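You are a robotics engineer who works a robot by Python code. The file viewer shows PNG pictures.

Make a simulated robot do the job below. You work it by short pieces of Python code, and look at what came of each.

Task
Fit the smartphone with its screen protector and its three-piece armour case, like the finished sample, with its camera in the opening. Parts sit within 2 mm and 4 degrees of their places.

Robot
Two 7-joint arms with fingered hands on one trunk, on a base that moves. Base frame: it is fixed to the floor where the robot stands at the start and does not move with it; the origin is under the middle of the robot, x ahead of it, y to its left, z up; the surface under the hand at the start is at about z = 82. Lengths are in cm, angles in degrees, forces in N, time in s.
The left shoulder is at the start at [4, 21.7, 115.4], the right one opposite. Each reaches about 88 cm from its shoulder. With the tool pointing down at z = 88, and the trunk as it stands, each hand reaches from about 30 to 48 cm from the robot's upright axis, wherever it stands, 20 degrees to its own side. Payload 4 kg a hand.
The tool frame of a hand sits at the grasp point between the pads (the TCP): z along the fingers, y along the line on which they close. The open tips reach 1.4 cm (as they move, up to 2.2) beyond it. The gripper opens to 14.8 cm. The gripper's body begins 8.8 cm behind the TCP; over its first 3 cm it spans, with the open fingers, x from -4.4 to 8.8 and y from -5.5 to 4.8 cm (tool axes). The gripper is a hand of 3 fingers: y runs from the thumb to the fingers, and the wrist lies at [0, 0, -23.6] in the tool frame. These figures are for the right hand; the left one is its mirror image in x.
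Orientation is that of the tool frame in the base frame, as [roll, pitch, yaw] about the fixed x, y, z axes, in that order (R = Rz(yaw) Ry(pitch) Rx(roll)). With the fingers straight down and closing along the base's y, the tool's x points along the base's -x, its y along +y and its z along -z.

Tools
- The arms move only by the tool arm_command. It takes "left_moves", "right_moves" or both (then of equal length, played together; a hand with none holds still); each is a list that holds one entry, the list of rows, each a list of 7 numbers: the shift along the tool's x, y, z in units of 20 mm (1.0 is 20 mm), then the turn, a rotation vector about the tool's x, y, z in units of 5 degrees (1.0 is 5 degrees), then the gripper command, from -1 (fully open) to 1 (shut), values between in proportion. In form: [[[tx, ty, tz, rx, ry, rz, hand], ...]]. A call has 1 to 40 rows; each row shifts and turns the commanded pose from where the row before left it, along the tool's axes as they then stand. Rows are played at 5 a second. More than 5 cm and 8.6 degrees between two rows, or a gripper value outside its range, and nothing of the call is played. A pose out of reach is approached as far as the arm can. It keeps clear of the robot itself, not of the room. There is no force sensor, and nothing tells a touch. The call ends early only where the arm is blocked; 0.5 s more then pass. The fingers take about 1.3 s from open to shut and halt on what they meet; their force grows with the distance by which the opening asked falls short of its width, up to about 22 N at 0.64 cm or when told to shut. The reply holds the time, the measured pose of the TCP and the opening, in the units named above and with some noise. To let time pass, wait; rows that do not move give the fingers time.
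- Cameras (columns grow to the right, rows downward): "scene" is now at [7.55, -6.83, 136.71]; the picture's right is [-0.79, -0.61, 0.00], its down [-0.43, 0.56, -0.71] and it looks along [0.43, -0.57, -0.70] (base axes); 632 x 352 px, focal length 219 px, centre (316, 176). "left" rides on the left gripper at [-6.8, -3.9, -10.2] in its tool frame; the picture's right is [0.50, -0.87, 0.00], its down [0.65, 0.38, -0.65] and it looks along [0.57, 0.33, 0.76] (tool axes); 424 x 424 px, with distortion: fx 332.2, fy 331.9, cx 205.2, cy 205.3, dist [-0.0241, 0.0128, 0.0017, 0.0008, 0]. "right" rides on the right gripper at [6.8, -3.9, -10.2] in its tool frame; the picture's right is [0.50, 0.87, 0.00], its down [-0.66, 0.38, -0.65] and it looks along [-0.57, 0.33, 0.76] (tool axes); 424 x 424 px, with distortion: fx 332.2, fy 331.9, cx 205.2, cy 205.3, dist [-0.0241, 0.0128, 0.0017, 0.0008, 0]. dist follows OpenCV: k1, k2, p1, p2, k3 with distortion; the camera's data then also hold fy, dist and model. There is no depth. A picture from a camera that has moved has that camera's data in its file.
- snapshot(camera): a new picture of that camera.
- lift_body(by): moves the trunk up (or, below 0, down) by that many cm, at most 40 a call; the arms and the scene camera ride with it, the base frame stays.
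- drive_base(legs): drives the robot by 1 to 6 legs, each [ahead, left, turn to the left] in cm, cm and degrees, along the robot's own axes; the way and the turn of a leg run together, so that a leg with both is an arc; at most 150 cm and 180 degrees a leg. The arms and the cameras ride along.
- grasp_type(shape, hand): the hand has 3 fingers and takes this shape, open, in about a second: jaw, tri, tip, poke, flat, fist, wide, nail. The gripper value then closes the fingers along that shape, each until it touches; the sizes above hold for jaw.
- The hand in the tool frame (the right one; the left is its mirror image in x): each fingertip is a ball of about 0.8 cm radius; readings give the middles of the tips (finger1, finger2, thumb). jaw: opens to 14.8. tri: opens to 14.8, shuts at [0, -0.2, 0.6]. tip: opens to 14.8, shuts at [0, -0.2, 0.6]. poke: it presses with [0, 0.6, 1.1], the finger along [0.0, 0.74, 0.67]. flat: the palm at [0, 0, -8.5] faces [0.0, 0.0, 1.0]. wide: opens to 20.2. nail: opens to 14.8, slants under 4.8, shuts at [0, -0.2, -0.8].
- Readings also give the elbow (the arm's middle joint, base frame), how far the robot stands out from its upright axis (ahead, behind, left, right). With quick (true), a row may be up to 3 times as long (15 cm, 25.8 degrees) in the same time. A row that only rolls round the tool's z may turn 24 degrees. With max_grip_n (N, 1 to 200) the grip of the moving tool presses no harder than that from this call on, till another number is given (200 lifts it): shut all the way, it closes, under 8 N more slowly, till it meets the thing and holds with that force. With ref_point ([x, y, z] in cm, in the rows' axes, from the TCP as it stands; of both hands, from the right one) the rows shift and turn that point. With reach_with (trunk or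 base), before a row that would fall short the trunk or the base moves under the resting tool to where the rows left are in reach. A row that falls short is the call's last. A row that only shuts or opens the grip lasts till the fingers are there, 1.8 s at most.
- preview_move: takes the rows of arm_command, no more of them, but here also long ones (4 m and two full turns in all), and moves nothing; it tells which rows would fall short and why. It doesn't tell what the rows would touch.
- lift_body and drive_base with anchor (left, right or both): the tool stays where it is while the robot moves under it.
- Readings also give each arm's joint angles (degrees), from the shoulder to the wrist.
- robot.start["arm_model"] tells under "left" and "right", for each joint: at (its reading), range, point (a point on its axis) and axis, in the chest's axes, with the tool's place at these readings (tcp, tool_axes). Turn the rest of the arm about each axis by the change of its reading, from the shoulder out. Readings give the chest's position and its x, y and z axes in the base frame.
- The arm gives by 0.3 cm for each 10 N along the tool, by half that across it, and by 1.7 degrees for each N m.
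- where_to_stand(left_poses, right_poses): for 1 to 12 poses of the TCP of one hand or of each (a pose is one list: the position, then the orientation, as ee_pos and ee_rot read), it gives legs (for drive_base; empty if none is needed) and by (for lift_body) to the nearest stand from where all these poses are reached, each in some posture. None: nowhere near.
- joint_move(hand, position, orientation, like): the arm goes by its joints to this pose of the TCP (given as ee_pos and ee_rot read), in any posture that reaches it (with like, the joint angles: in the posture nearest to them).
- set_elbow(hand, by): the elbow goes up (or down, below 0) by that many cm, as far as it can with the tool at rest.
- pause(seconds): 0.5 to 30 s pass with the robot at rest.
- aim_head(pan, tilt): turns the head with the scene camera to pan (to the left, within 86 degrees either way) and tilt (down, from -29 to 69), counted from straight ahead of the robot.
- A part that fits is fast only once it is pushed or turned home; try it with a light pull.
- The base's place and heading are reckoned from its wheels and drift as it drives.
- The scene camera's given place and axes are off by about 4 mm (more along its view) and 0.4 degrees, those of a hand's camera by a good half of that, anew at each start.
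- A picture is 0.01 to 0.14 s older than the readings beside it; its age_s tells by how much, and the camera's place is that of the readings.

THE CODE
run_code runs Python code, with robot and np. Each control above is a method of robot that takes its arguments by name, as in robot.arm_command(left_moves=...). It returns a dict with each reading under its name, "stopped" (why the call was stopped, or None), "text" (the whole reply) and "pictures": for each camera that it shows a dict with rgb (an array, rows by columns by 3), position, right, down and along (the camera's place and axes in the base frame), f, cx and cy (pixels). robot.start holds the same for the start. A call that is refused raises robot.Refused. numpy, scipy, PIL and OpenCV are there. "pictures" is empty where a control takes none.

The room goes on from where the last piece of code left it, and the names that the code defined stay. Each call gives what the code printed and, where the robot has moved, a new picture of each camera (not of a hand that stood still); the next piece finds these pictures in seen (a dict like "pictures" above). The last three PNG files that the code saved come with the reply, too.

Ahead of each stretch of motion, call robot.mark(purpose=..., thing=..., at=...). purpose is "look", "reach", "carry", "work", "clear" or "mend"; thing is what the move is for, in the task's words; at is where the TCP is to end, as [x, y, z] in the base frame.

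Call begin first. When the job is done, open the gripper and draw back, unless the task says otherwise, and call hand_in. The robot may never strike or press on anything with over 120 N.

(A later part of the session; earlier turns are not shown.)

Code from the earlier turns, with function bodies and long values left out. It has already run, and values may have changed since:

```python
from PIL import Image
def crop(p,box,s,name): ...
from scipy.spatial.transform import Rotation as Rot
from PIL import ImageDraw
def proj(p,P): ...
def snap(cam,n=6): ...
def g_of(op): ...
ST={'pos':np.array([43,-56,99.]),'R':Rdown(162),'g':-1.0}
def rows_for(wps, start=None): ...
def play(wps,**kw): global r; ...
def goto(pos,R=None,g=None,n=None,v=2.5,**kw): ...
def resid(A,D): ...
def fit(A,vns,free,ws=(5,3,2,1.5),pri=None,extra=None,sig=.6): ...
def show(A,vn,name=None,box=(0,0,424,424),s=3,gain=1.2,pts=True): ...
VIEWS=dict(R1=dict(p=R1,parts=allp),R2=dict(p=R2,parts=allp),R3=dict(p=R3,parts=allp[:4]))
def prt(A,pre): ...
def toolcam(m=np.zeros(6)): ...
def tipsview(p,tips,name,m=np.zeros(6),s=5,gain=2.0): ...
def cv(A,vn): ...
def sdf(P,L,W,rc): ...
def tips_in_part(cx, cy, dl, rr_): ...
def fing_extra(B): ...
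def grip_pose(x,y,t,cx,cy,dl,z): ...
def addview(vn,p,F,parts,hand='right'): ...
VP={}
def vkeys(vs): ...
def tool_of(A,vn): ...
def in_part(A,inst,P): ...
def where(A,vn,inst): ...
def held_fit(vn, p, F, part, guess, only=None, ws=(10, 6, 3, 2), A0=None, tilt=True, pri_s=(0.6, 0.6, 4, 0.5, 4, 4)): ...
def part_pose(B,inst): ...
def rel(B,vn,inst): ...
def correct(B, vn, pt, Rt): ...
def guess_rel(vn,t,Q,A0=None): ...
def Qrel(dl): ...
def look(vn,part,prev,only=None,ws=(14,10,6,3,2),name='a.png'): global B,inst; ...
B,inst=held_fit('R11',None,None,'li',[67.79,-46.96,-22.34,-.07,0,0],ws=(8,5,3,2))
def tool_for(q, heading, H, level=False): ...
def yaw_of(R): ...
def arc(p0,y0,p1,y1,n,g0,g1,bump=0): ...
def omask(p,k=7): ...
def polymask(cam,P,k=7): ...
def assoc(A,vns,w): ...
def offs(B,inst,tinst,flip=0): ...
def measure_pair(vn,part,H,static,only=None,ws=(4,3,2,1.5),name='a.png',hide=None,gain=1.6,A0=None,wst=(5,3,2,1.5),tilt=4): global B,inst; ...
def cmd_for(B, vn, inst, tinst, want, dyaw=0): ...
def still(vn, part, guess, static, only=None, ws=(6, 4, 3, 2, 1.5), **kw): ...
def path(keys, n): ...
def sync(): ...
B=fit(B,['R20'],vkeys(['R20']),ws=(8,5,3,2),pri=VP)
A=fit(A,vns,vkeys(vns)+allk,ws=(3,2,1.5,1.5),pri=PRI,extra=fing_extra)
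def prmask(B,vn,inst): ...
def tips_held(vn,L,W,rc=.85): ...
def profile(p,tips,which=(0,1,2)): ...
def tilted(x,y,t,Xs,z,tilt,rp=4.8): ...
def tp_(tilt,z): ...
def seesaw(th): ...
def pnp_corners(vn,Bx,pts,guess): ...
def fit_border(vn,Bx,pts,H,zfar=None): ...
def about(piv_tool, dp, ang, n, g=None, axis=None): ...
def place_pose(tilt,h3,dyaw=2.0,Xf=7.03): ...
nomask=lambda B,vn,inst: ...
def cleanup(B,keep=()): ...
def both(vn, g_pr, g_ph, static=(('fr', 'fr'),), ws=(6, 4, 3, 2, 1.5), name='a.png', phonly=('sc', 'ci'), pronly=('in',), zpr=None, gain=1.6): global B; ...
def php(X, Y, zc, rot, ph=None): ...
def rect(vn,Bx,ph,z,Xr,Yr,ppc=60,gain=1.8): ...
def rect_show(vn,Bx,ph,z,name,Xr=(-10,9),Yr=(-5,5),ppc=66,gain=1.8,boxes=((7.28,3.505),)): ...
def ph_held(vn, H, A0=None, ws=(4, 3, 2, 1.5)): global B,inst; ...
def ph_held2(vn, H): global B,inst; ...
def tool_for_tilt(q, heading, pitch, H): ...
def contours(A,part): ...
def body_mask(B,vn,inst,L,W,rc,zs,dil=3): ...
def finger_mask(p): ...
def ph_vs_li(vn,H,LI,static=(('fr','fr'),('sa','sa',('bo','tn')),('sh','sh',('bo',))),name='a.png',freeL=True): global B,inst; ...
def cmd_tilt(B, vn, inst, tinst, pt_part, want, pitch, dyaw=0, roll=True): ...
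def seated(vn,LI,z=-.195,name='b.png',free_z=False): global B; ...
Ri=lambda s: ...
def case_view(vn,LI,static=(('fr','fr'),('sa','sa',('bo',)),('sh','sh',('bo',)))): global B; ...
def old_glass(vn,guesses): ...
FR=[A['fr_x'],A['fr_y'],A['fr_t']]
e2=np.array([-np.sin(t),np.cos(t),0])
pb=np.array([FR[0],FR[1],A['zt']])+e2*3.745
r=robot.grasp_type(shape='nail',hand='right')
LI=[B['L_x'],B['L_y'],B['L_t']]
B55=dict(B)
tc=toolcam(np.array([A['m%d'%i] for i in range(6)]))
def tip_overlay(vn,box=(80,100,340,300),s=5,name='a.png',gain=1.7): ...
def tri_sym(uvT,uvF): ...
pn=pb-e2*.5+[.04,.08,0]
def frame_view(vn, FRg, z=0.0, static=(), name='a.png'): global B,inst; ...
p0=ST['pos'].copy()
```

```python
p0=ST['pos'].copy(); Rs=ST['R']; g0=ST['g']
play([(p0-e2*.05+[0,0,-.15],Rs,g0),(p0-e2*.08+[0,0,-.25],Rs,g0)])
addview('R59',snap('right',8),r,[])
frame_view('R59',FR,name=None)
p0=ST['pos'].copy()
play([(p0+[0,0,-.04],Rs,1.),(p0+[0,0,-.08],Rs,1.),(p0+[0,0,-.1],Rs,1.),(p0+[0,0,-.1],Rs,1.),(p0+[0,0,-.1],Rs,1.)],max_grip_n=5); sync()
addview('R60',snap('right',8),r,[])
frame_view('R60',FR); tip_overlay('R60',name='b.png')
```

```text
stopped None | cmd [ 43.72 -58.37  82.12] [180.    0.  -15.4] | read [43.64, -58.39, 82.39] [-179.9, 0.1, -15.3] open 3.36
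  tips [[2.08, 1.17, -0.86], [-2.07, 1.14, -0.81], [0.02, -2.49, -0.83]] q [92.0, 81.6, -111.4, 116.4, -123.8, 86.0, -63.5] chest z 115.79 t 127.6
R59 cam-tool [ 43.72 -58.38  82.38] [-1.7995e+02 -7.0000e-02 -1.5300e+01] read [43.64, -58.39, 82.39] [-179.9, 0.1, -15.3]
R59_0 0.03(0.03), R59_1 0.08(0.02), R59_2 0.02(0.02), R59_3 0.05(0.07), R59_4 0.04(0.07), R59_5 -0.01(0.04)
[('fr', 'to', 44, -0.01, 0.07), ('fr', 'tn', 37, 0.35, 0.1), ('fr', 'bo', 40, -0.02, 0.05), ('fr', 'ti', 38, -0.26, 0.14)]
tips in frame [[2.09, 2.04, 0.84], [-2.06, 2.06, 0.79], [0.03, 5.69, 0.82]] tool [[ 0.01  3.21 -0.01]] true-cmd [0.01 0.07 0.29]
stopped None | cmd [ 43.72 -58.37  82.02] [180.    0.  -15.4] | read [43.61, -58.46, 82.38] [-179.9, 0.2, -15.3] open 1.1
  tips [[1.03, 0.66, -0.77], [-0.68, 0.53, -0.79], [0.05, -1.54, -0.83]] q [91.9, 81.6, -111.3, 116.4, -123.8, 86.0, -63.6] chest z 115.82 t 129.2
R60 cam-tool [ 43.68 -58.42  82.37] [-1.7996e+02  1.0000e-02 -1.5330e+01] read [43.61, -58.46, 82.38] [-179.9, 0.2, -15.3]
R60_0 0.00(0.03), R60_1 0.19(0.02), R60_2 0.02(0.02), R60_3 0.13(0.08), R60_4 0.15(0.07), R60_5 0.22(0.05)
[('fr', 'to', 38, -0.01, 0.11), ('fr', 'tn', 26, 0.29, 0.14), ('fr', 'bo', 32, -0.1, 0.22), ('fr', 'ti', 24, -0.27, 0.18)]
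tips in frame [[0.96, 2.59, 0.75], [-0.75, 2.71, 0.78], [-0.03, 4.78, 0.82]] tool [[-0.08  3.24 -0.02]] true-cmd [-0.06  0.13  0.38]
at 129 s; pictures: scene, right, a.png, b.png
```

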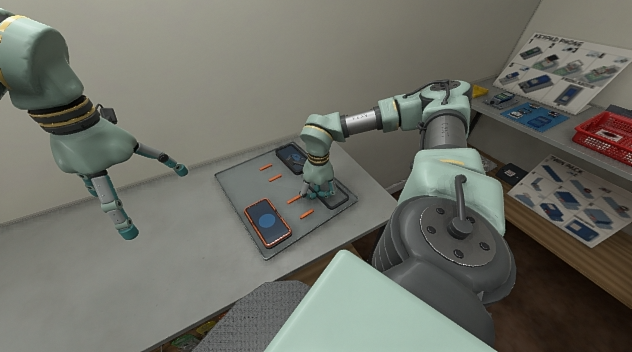

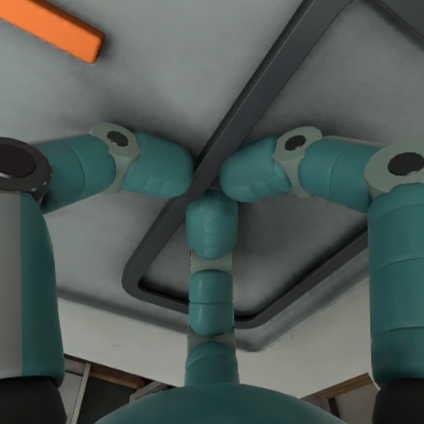

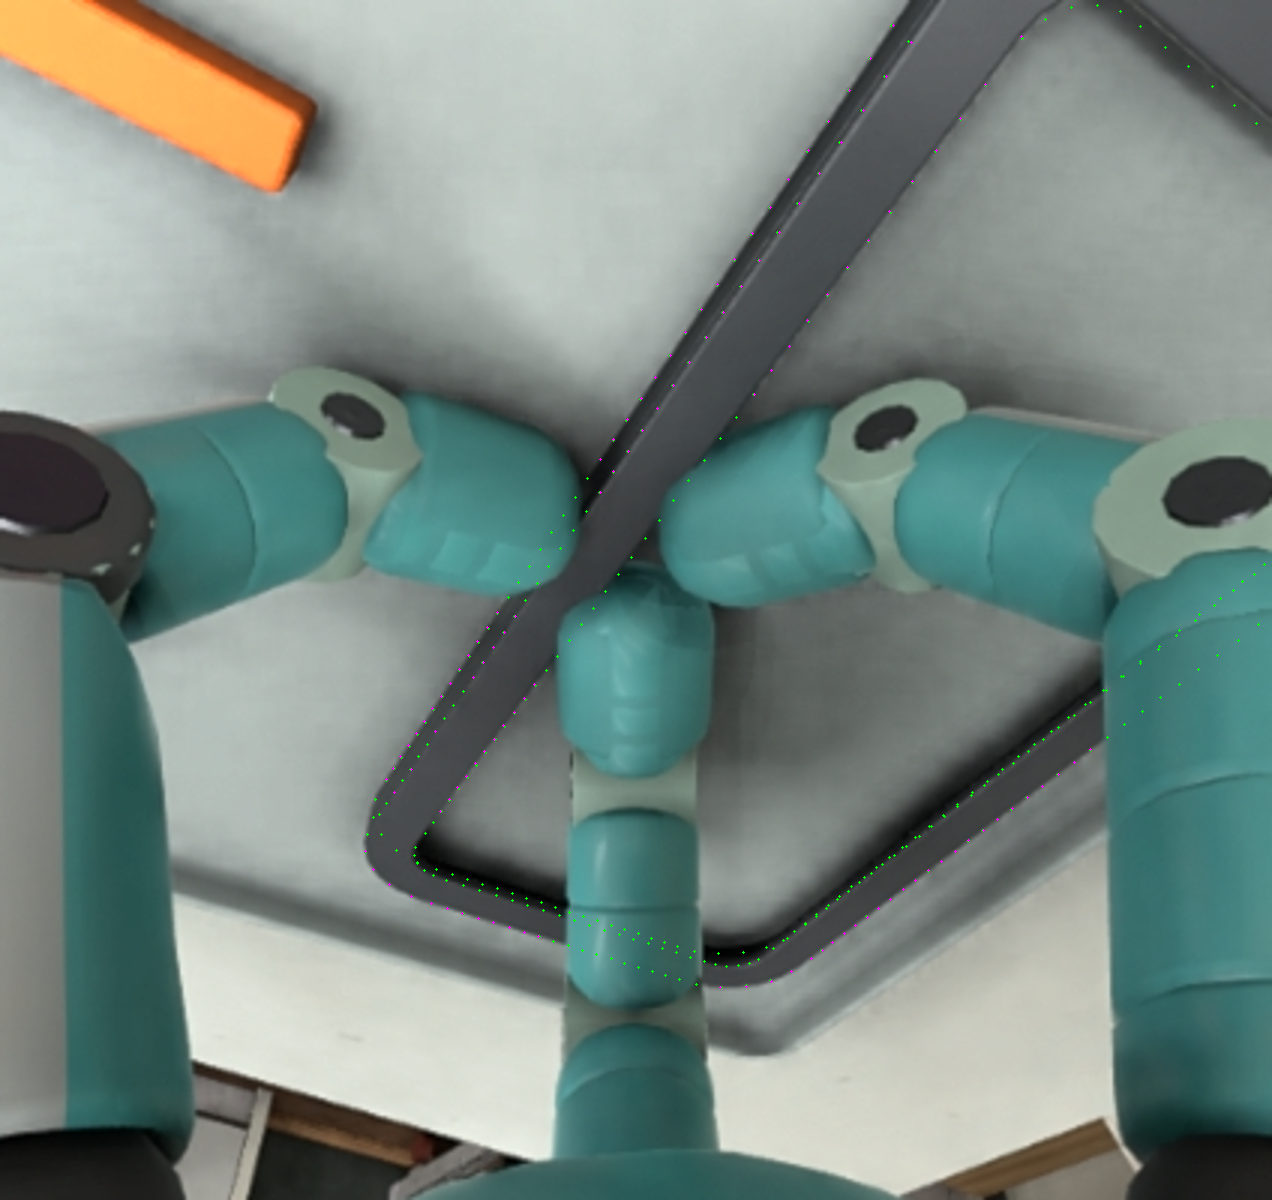

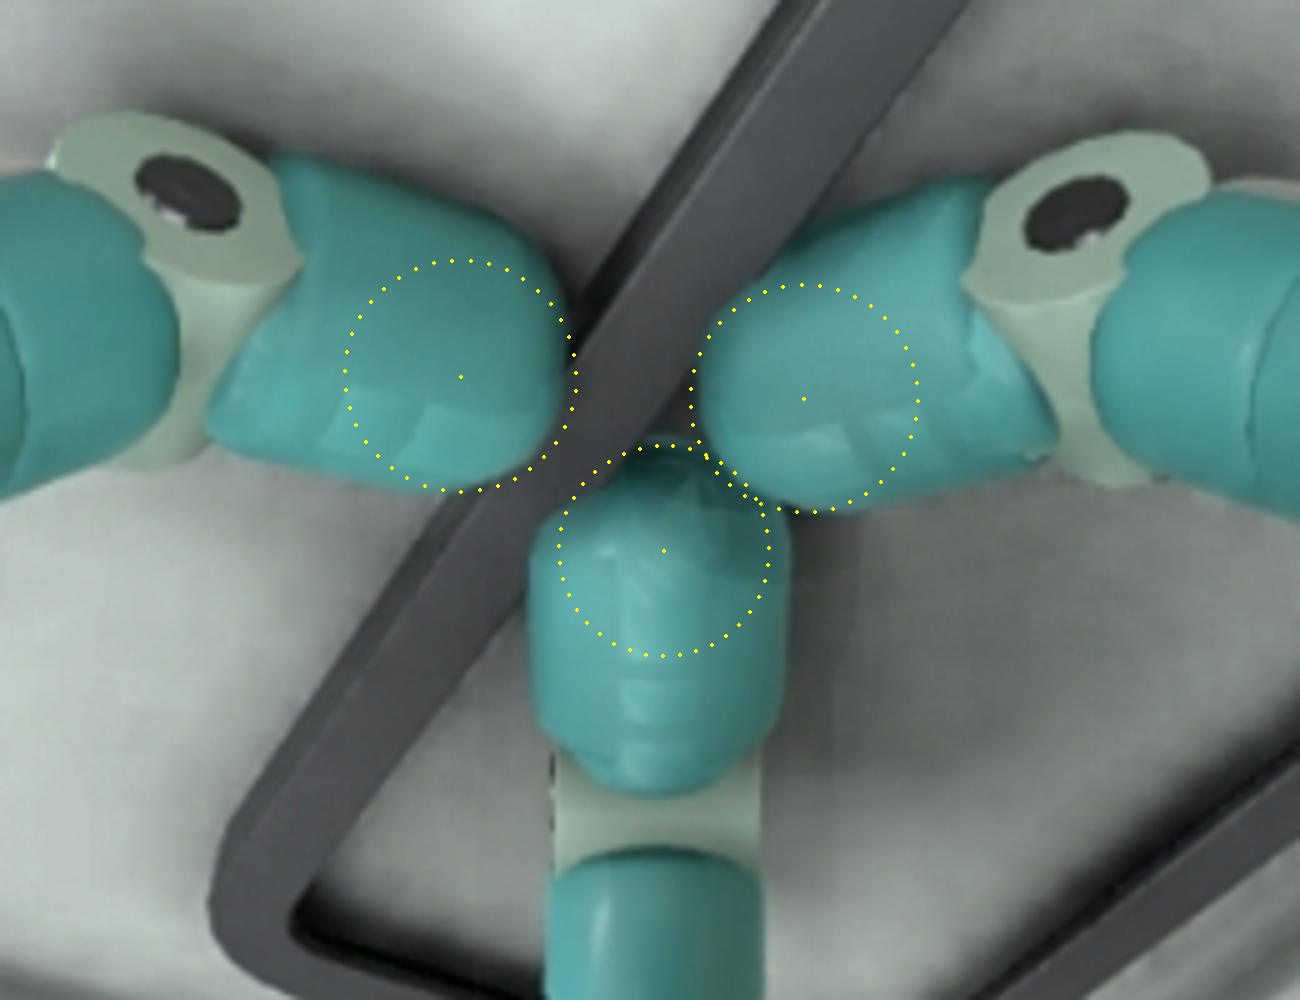

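```python
p0=ST['pos'].copy()
robot.mark(purpose='carry',thing='front frame, on to the case',at=[49.5,-37.7,83.8])
play([(p0+[0,0,.35],Rs,1.),(p0+[0,0,.85],Rs,1.),(p0+[0,0,1.3],Rs,1.)]); sync()
addview('R61',snap('right',8),r,[])
Hfr=rel(B,'R60','fr')
def fr_held(vn,H,ws=(6,4,3,2,1.5),pri_s=(.4,.4,3,.4,8,4),only=None):
    global B,inst
    B=dict(A)
    for k in vkeys([vn]): B.setdefault(k,VP[k][0])
    VIEWS[vn]['hide']={'fr':finger_mask(VIEWS[vn]['p'])}; VIEWS[vn]['parts']=[]
    B,inst=held_fit(vn,None,None,'fr',guess_rel(vn,*H,A0=B),ws=ws,A0=B,pri_s=pri_s,only=only)
    H=rel(B,vn,inst); print('part in tool',H[0].round(2),Rot.from_matrix(H[1]).as_euler('xyz',degrees=True).round(2))
    print([(e[4],len(x),round(float(np.mean(x)),2),round(float(np.std(x)),2)) for e,x in zip(B['_D'],resid(B,B['_D']))]); return H
print(Hfr[0].round(2),Rot.from_matrix(Hfr[1]).as_euler('xyz',degrees=True).round(2))
H61=fr_held('R61',Hfr); show(B,'R61','a.png',(0,0,424,400),3,gain=1.6)
s=snap('scene',6); crop(s,(260,130,400,230),8,'c.png')
```

```text
stopped None | cmd [ 43.72 -58.37  83.32] [180.    0.  -15.4] | read [43.59, -58.34, 83.32] [-179.9, 0.1, -15.3] open 1.03
  tips [[0.86, 0.55, -1.0], [-0.74, 0.45, -0.89], [-0.03, -1.54, -0.91]] q [93.1, 82.1, -110.5, 117.1, -123.8, 88.2, -64.5] chest z 115.81 t 130.4
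R61 cam-tool [ 43.64 -58.32  83.44] [-1.7991e+02  2.0000e-02 -1.5380e+01] read [43.59, -58.34, 83.32] [-179.9, 0.1, -15.3]
[ 0.06  3.24 -0.02] [179.88   0.19   0.27]
hR61fr_x 42.58(0.02), hR61fr_y -61.34(0.02), hR61fr_t -15.42(0.14), hR61fr_z 0.53(0.03), hR61fr_a 5.97(0.28), hR61fr_b -1.46(0.29)
n 102 rms 0.73
part in tool [-0.2   3.18  0.42] [-1.7395e+02 -1.2000e-01  7.0000e-02]
[('to', 27, -0.54, 1.31), ('tn', 20, 0.18, 0.08), ('bo', 31, 0.01, 0.11), ('ti', 24, -0.2, 0.1)]
at 130 s; pictures: scene, right, a.png, c.png
```

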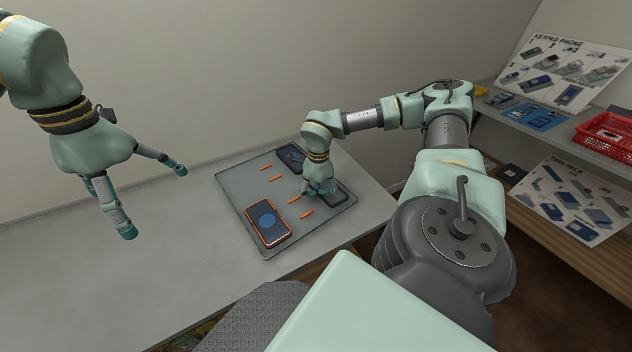

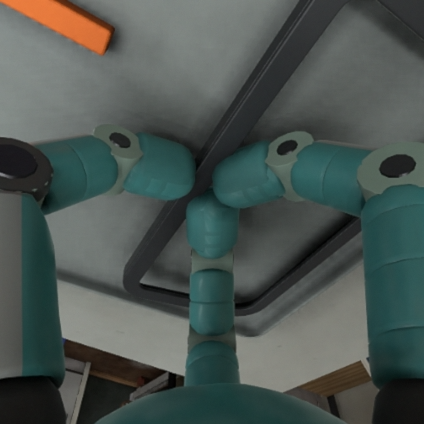

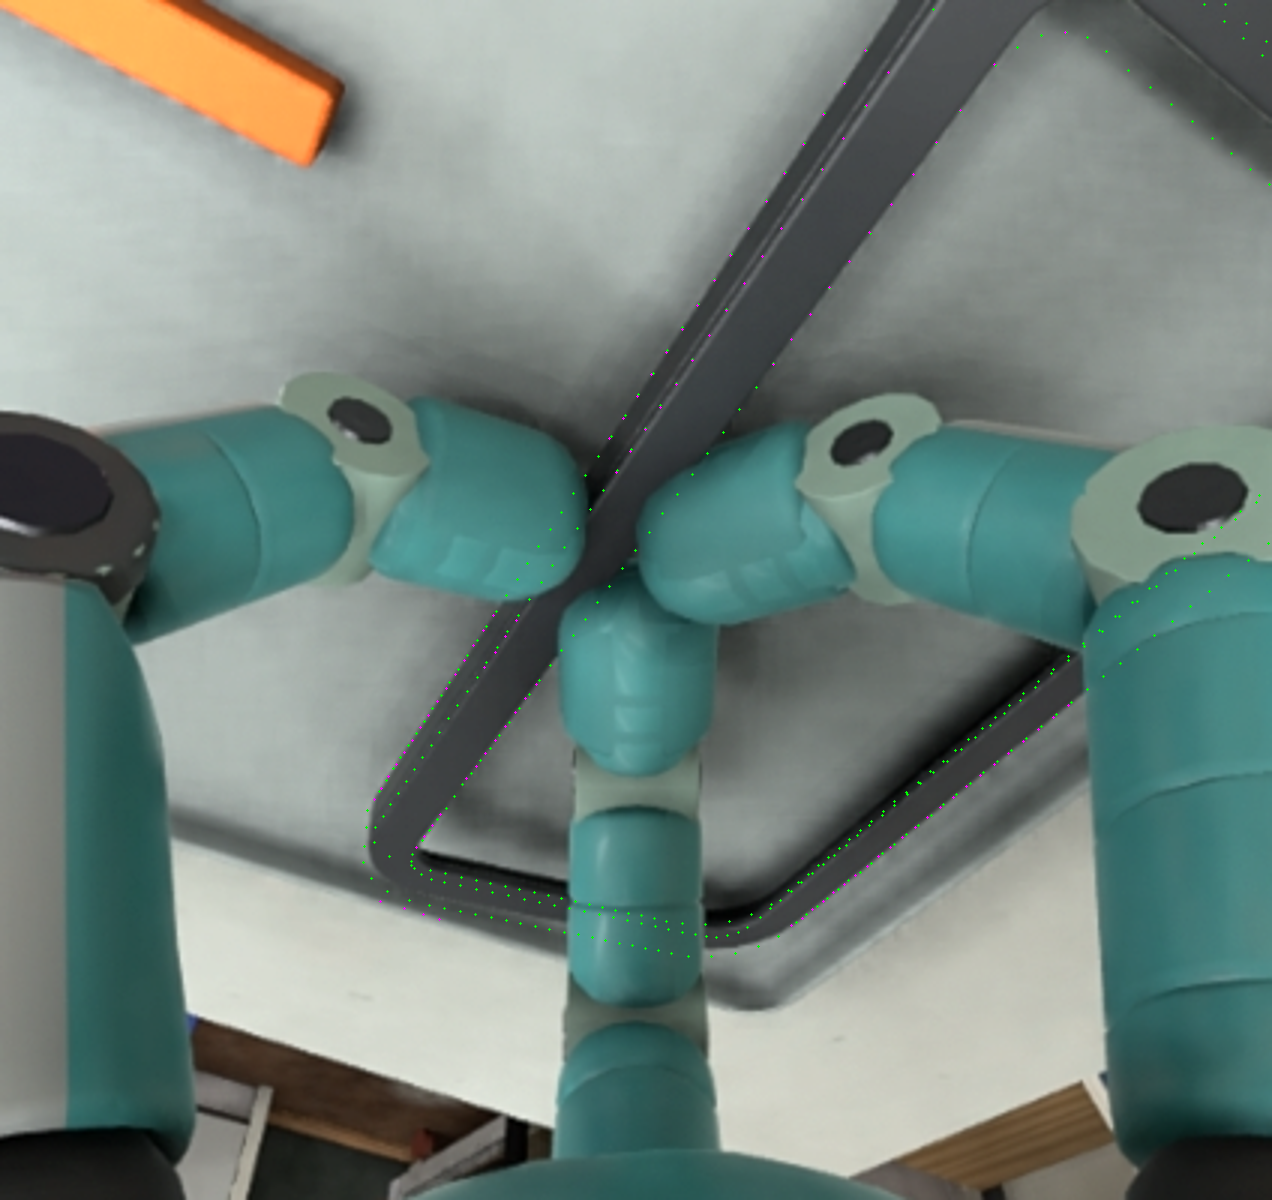

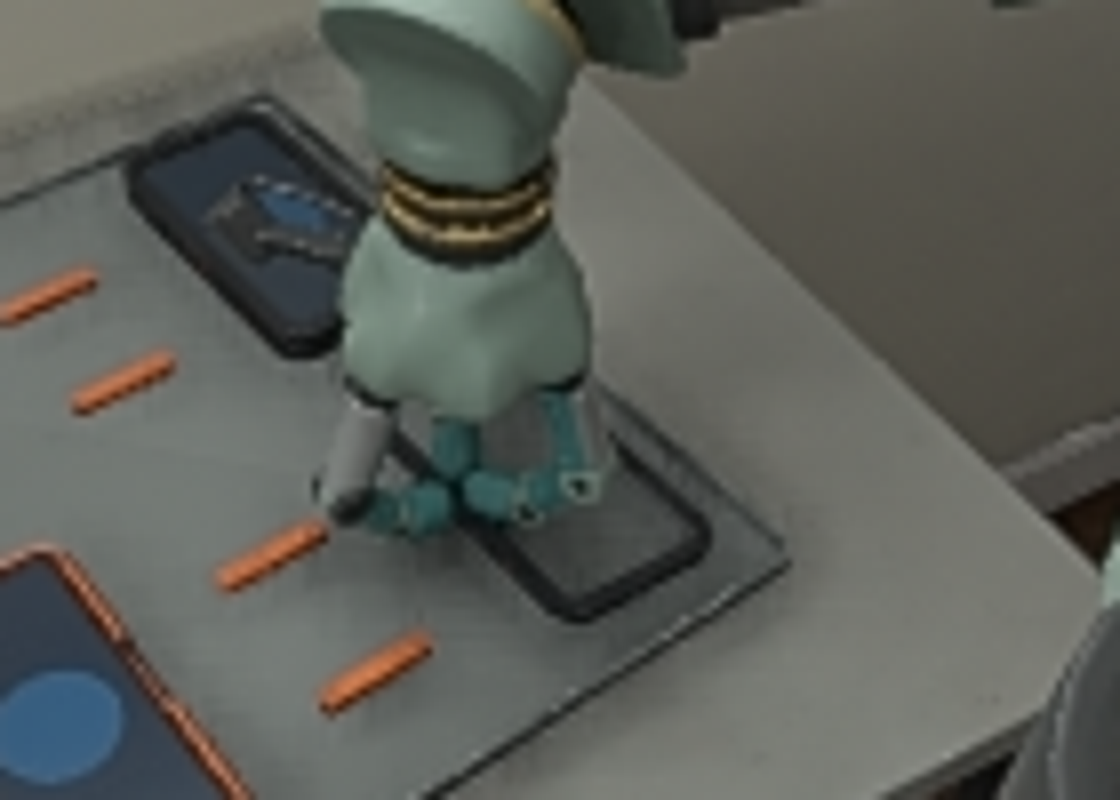

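```python
def fr_search(vn,H,rolls,dxs=(0,),dys=(0,),dzs=(0,),piv=(0,3.745,.45),only=None,pri_s=(.3,.3,2,.3,3,2),ws=(2.5,2,1.5)):
    # try several rolls about the pinched bar, keep the best fit
    global B,inst
    best=None; V=VIEWS[vn]; V['hide']={'fr':finger_mask(V['p'])}; inst='h'+vn; ks=[inst+'_'+k for k in 'xytzab']
    for ro in rolls:
      for dx in dxs:
       for dy in dys:
        for dz in dzs:
            Q=H[1]@Rot.from_euler('x',ro,degrees=True).as_matrix(); t=H[0]+H[1]@(np.array(piv)+[dx,dy,dz])-Q@np.array(piv)
            Bx=dict(A)
            for k in vkeys([vn]): Bx.setdefault(k,VP[k][0])
            gs=guess_rel(vn,t,Q,A0=Bx); Bx.update(zip(ks,gs)); V['parts']=[('fr',inst)+((only,) if only else ())]
            try: Bx=fit(Bx,[vn],ks,ws=ws,pri={k:(v,s) for k,v,s in zip(ks,gs,pri_s)})
            except Exception: continue
            e=np.concatenate(resid(Bx,Bx['_D'])); sc=np.exp(-(e/.4)**2).sum()
            if best is None or sc>best[0]: best=(sc,Bx,ro)
    sc,B,ro=best; H=rel(B,vn,inst); prt(B,inst); print('score',round(sc,1),'start roll',ro,'part in tool',H[0].round(2),Rot.from_matrix(H[1]).as_euler('xyz',degrees=True).round(2))
    print([(e[4],len(x),round(float(np.mean(x)),2),round(float(np.std(x)),2)) for e,x in zip(B['_D'],resid(B,B['_D']))])
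    print('tips in frame',((np.array(V['F']['right_fingertips'])-H[0])@H[1]).round(2).tolist())
    q,Q=part_pose(B,inst); print('skirt heights (far-left, near-left, far-right, near-right)',((q+np.array([[6.5,4.14,0],[-6.5,4.14,0],[6.5,-4.14,0],[-6.5,-4.14,0]])@Q.T)[:,2]-A['zt']).round(2))
    return H
H60=fr_search('R60',Hfr,(0,2)); H61=fr_search('R61',H60,(4,5,6,7,8),dxs=(-.1,.1)); show(B,'R61','a.png',(0,0,424,400),3,gain=1.6)
tip_overlay('R61',name='b.png',box=(130,120,300,250),s=7,gain=2.2)
```

```text
hR60_x 42.92(0.03), hR60_y -61.60(0.01), hR60_t -15.83(0.08), hR60_z -0.03(0.02), hR60_a 0.08(0.15), hR60_b 0.31(0.19)
score 100.5 start roll 0 part in tool [ 0.13  3.24 -0.02] [179.93  -0.21   0.52]
[('to', 38, -0.01, 0.11), ('tn', 27, 0.3, 0.15), ('bo', 32, -0.04, 0.05), ('ti', 25, -0.21, 0.12)]
tips in frame [[0.87, 2.59, 0.76], [-0.84, 2.7, 0.77], [-0.13, 4.78, 0.82]]
skirt heights (far-left, near-left, far-right, near-right) [-0.07  0.01 -0.07  0.01]
hR61_x 42.86(0.07), hR61_y -61.42(0.01), hR61_t -15.38(0.13), hR61_z 0.52(0.03), hR61_a 5.83(0.24), hR61_b -1.57(0.25)
score 96.2 start roll 5 part in tool [0.09 3.18 0.43] [-1.7406e+02  2.0000e-02  4.0000e-02]
[('to', 32, -0.02, 0.11), ('tn', 20, 0.22, 0.08), ('bo', 31, -0.01, 0.07), ('ti', 26, -0.14, 0.12)]
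tips in frame [[0.77, 2.77, 1.15], [-0.83, 2.86, 1.03], [-0.12, 4.84, 0.84]]
skirt heights (far-left, near-left, far-right, near-right) [0.96 0.96 0.08 0.09]
at 130 s; pictures: a.png, b.png
```

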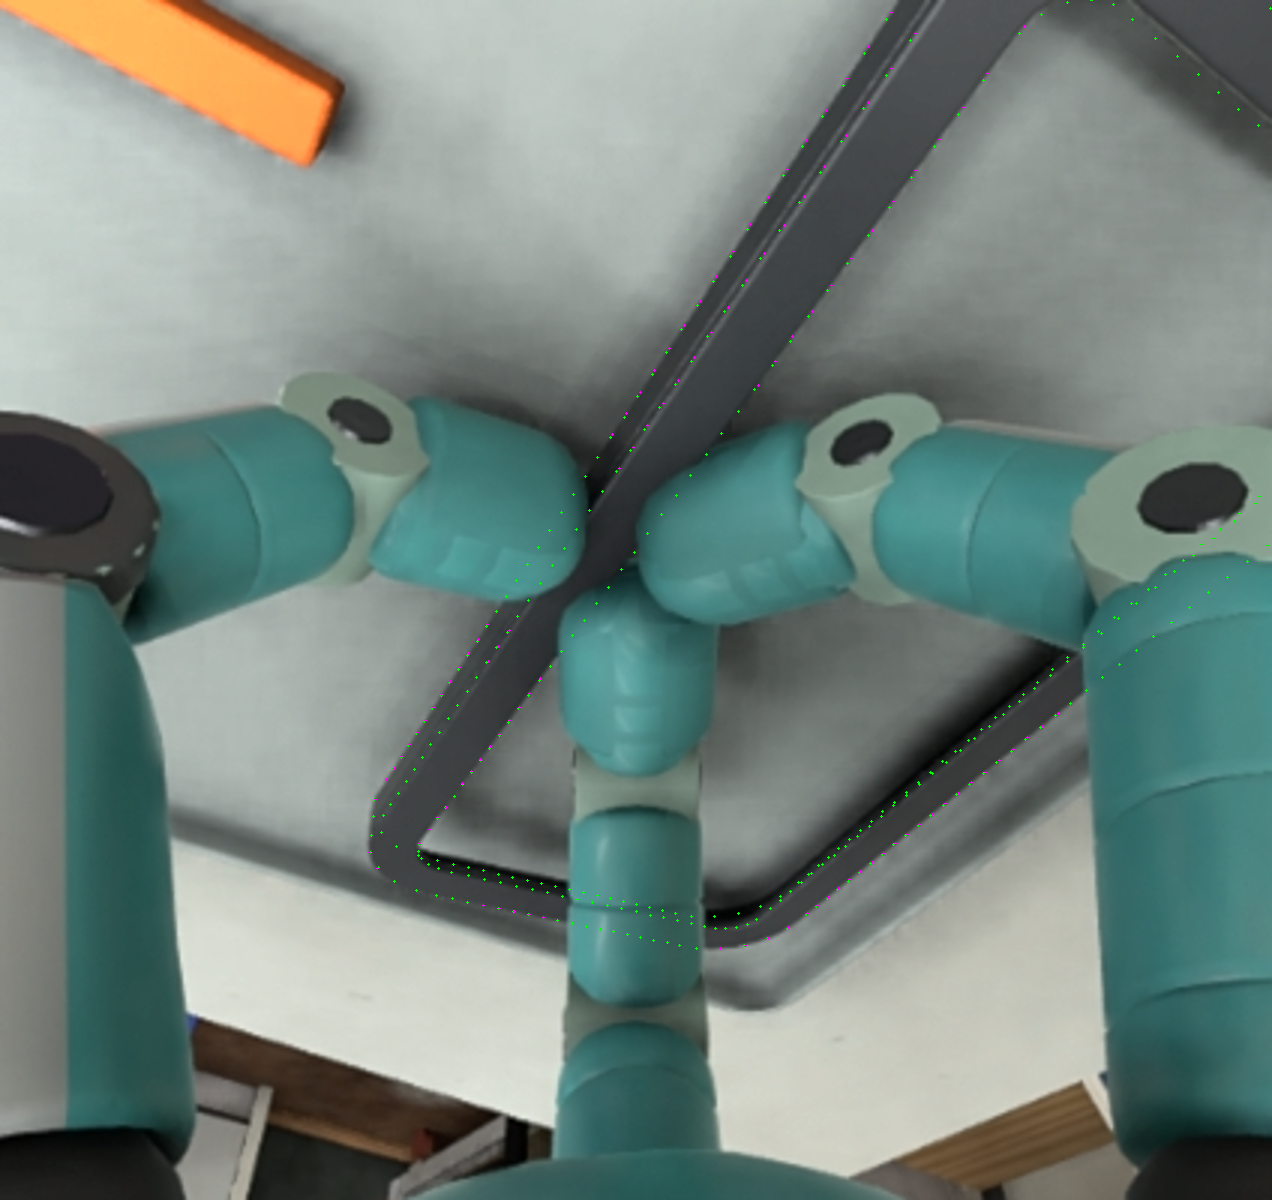

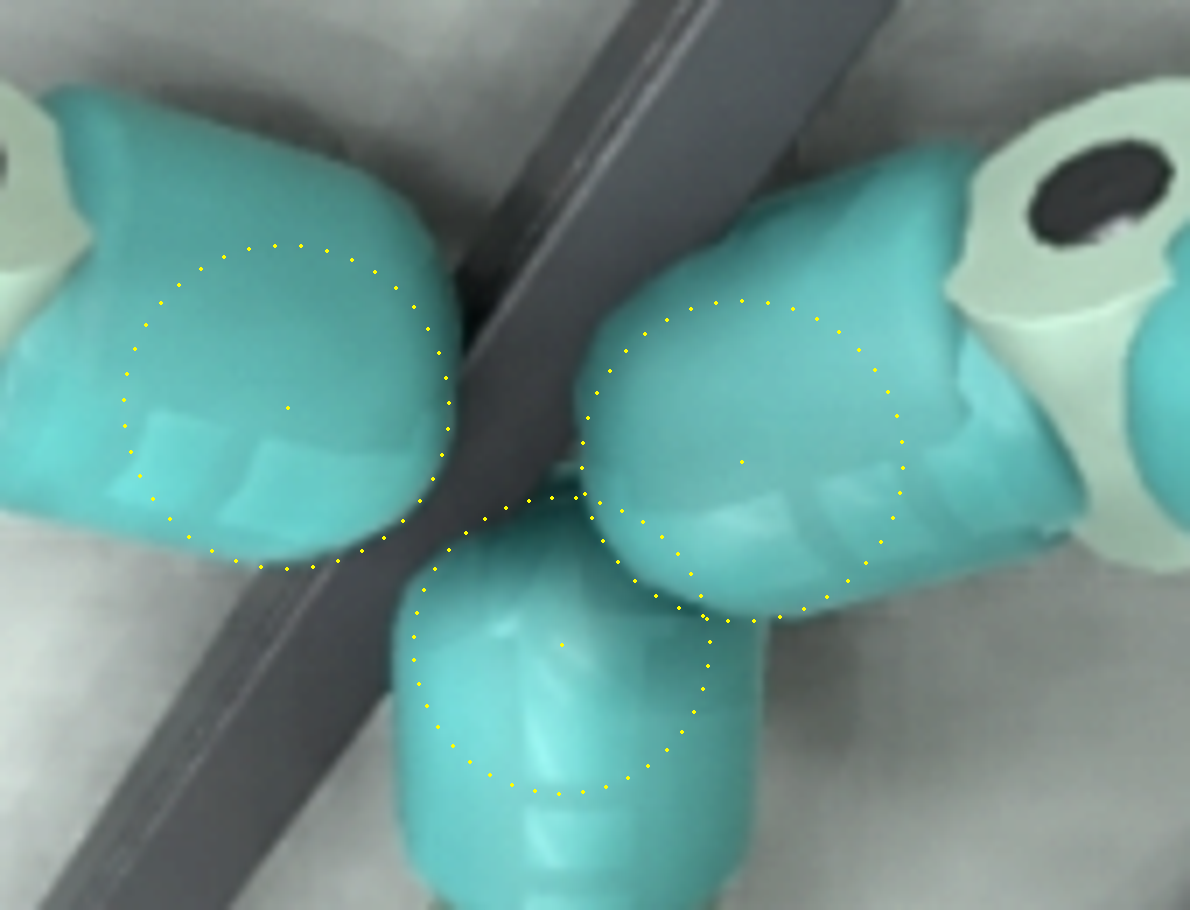

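```python
p0=ST['pos'].copy()
play([(p0+[0,0,.4],Rs,1.),(p0+[0,0,.95],Rs,1.),(p0+[0,0,1.4],Rs,1.)]); sync()
addview('R62',snap('right',8),r,[])
H62=fr_search('R62',H61,(0,2,4,6,8,10),dxs=(0,)); show(B,'R62','a.png',(0,0,424,400),3,gain=1.6)
tip_overlay('R62',name='b.png',box=(130,120,300,250),s=7,gain=2.2)
```

```text
stopped None | cmd [ 43.72 -58.37  84.72] [180.    0.  -15.4] | read [43.72, -58.36, 84.73] [-179.9, 0.1, -15.3] open 1.02
  tips [[0.86, 0.55, -1.0], [-0.74, 0.45, -0.89], [-0.03, -1.54, -0.91]] q [94.7, 82.6, -109.4, 117.7, -123.7, 91.3, -66.0] chest z 115.81 t 131.5
R62 cam-tool [ 43.51 -58.23  84.88] [-1.7984e+02  7.0000e-02 -1.5230e+01] read [43.72, -58.36, 84.73] [-179.9, 0.1, -15.3]
hR62_x 42.91(0.04), hR62_y -61.39(0.01), hR62_t -15.41(0.10), hR62_z 1.95(0.03), hR62_a 6.12(0.15), hR62_b -1.44(0.20)
score 102.9 start roll 0 part in tool [0.14 3.18 0.43] [-1.7385e+02 -1.5000e-01  1.3000e-01]
[('to', 37, -0.02, 0.12), ('tn', 21, 0.19, 0.07), ('bo', 32, 0.03, 0.08), ('ti', 28, -0.19, 0.09)]
tips in frame [[0.72, 2.77, 1.14], [-0.88, 2.85, 1.02], [-0.18, 4.83, 0.82]]
skirt heights (far-left, near-left, far-right, near-right) [2.38 2.43 1.47 1.52]
at 131 s; pictures: scene, right, a.png, b.png
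```

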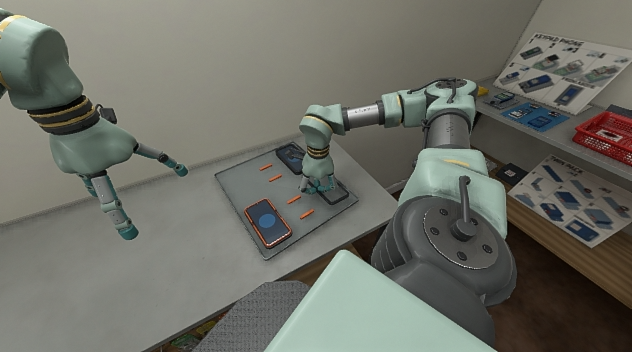

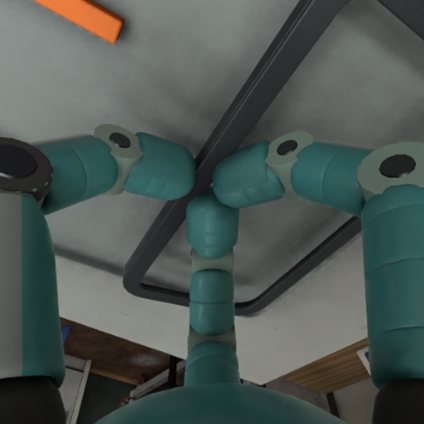

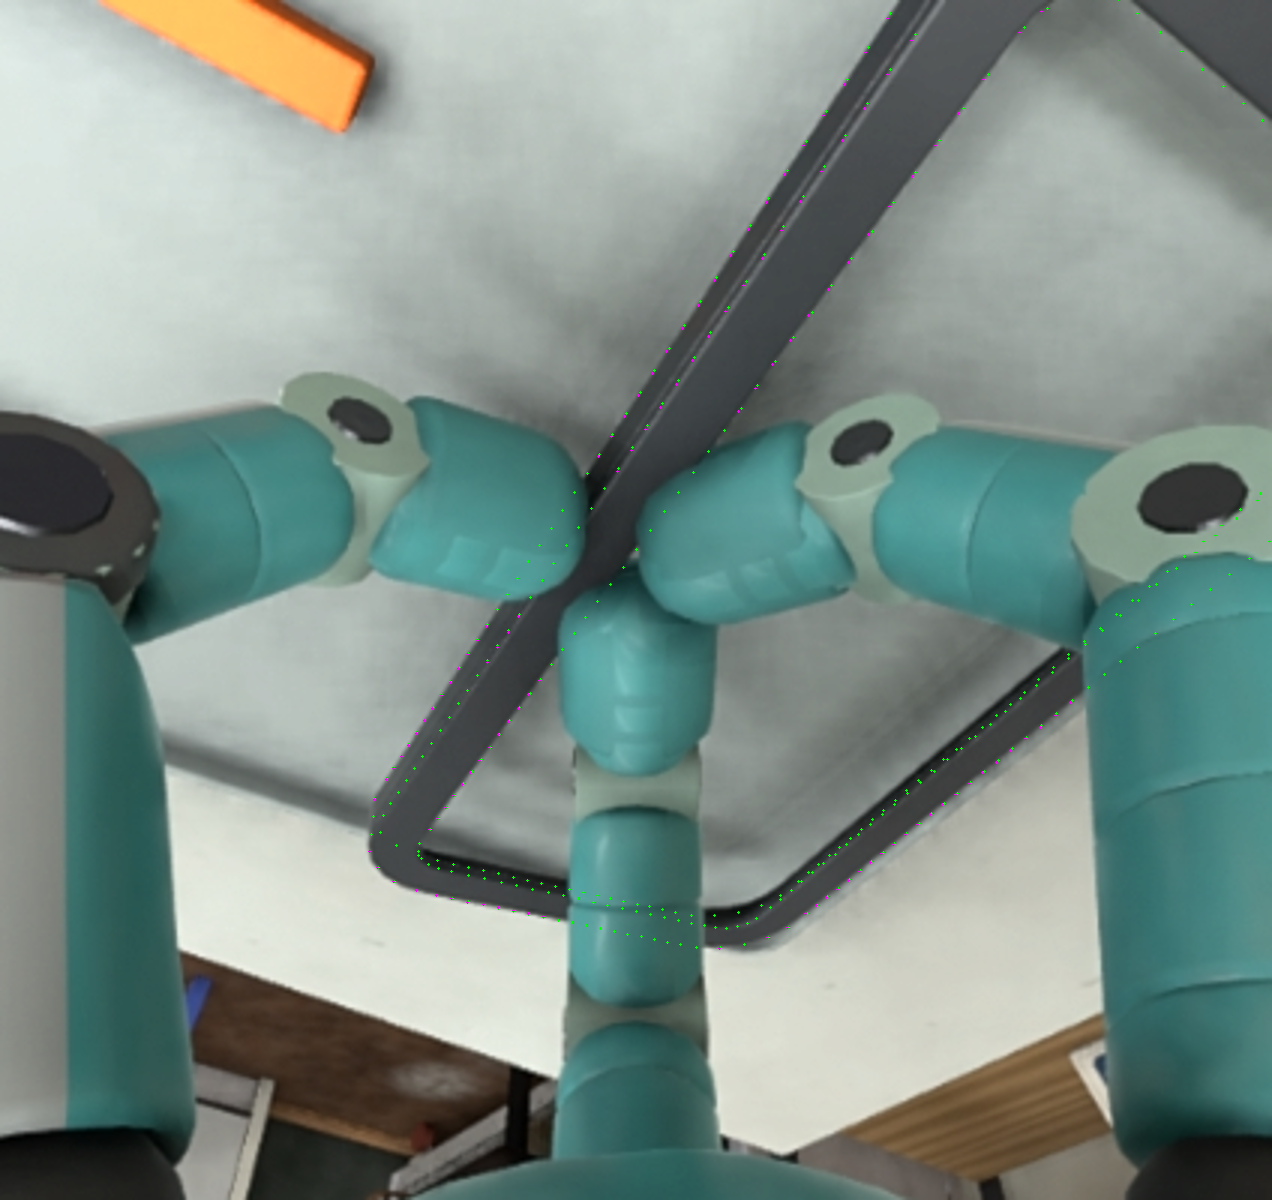

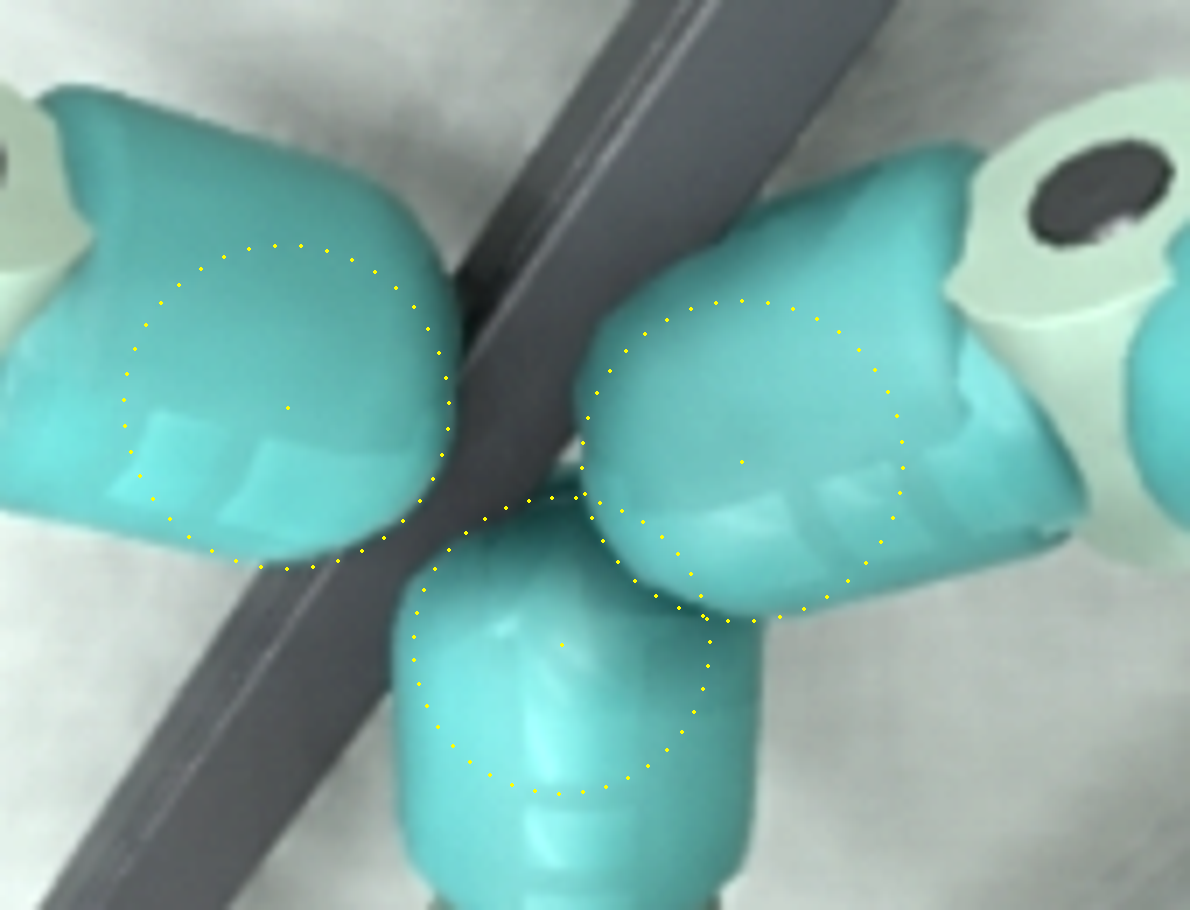

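```python
def tool_for_roll(q,heading,roll,H):
    Q=Rot.from_euler('z',heading,degrees=True).as_matrix()@Rot.from_euler('x',roll,degrees=True).as_matrix()
    R=Q@H[1].T; return np.array(q)-R@H[0],R
pt,Rt=tool_for_roll([LI[0],LI[1],A['zt']+1.9],LI[2],2.0,H62)
pt=pt+[.04,.04,-.15]
print(pt,Rot.from_matrix(Rt).as_euler('xyz',degrees=True))
p0=ST['pos'].copy(); Rs=ST['R'].copy(); rv=Rot.from_matrix(Rs.T@Rt).as_rotvec(); W=[]; n=14
for i in range(1,n+1):
    t=i/n; u=np.clip(t/.95,0,1); s=(1-np.cos(np.pi*u))/2
    p=p0+(pt-p0)*s; p[2]=p0[2]+(pt[2]-p0[2])*t+.8*np.sin(np.pi*t)**.6
    W.append((p,Rs@Rot.from_rotvec(rv*min(1,s*1.5)).as_matrix(),1.))
for w in W:
    q=w[0]+w[1]@H62[0]; Q=w[1]@H62[1]; print(in_part(B55,'L',q+np.array([[0,4.14,0],[0,-4.14,0]])@Q.T).round(2).tolist())
print(robot.preview_move(right_moves=[rows_for(W)])['text'])
play(W); sync()
addview('R63',snap('right',8),r,[])
H63=fr_search('R63',H62,(0,1,2),dxs=(0,)); show(B,'R63','a.png',(0,0,424,400),3,gain=1.6)
```

```text
[ 49.42551377 -37.67328576  84.36583394] [ 1.75849033e+02 -1.38046894e-01 -1.53938959e+01]
[[0.08, -16.98, 2.61], [0.07, -25.21, 1.74]]
[[0.07, -16.1, 2.75], [0.07, -24.34, 1.91]]
[[0.07, -14.69, 2.83], [0.07, -22.94, 2.05]]
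[[0.07, -12.83, 2.88], [0.07, -21.08, 2.18]]
[[0.06, -10.62, 2.91], [0.06, -18.88, 2.3]]
[[0.06, -8.19, 2.91], [0.06, -16.45, 2.4]]
[[0.05, -5.66, 2.88], [0.05, -13.93, 2.48]]
[[0.04, -3.18, 2.84], [0.04, -11.46, 2.54]]
[[0.04, -0.89, 2.77], [0.04, -9.16, 2.48]]
[[0.03, 1.09, 2.69], [0.03, -7.19, 2.4]]
[[0.03, 2.64, 2.57], [0.03, -5.63, 2.28]]
[[0.03, 3.68, 2.43], [0.03, -4.59, 2.14]]
[[0.03, 4.16, 2.24], [0.03, -4.12, 1.96]]
[[0.03, 4.19, 1.89], [0.03, -4.09, 1.61]]
every row is in reach
right fingertips at the last pose, as now bent (base frame): [[50.1, -38.3, 85.5], [48.6, -37.9, 85.4], [49.8, -36.2, 85.3]]
stopped None | cmd [ 49.43 -37.67  84.37] [ 1.7585e+02 -1.4000e-01 -1.5390e+01] | read [49.28, -37.75, 84.41] [175.9, 0.0, -15.4] open 0.98
  tips [[0.86, 0.55, -1.0], [-0.6, 0.48, -0.85], [-0.03, -1.54, -0.91]] q [89.8, 47.8, -106.5, 120.1, -128.1, 95.7, -30.0] chest z 116.37 t 134.7
R63 cam-tool [ 49.41 -37.68  84.4 ] [ 1.759e+02 -1.600e-01 -1.534e+01] read [49.28, -37.75, 84.41] [175.9, 0.0, -15.4]
hR63_x 48.61(0.08), hR63_y -40.82(0.01), hR63_t -15.44(0.15), hR63_z 1.72(0.03), hR63_a 2.83(0.27), hR63_b -1.12(0.26)
score 80.7 start roll 1 part in tool [0.12 3.16 0.49] [-1.7288e+02  2.4000e-01  1.0000e-01]
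[('to', 36, -0.02, 0.13), ('tn', 23, 0.11, 0.37), ('bo', 22, 0.0, 0.07), ('ti', 13, -0.24, 0.1)]
tips in frame [[0.74, 2.78, 1.16], [-0.72, 2.83, 1.0], [-0.15, 4.84, 0.81]]
skirt heights (far-left, near-left, far-right, near-right) [1.97 1.9  1.53 1.46]
at 135 s; pictures: scene, right, a.png
```

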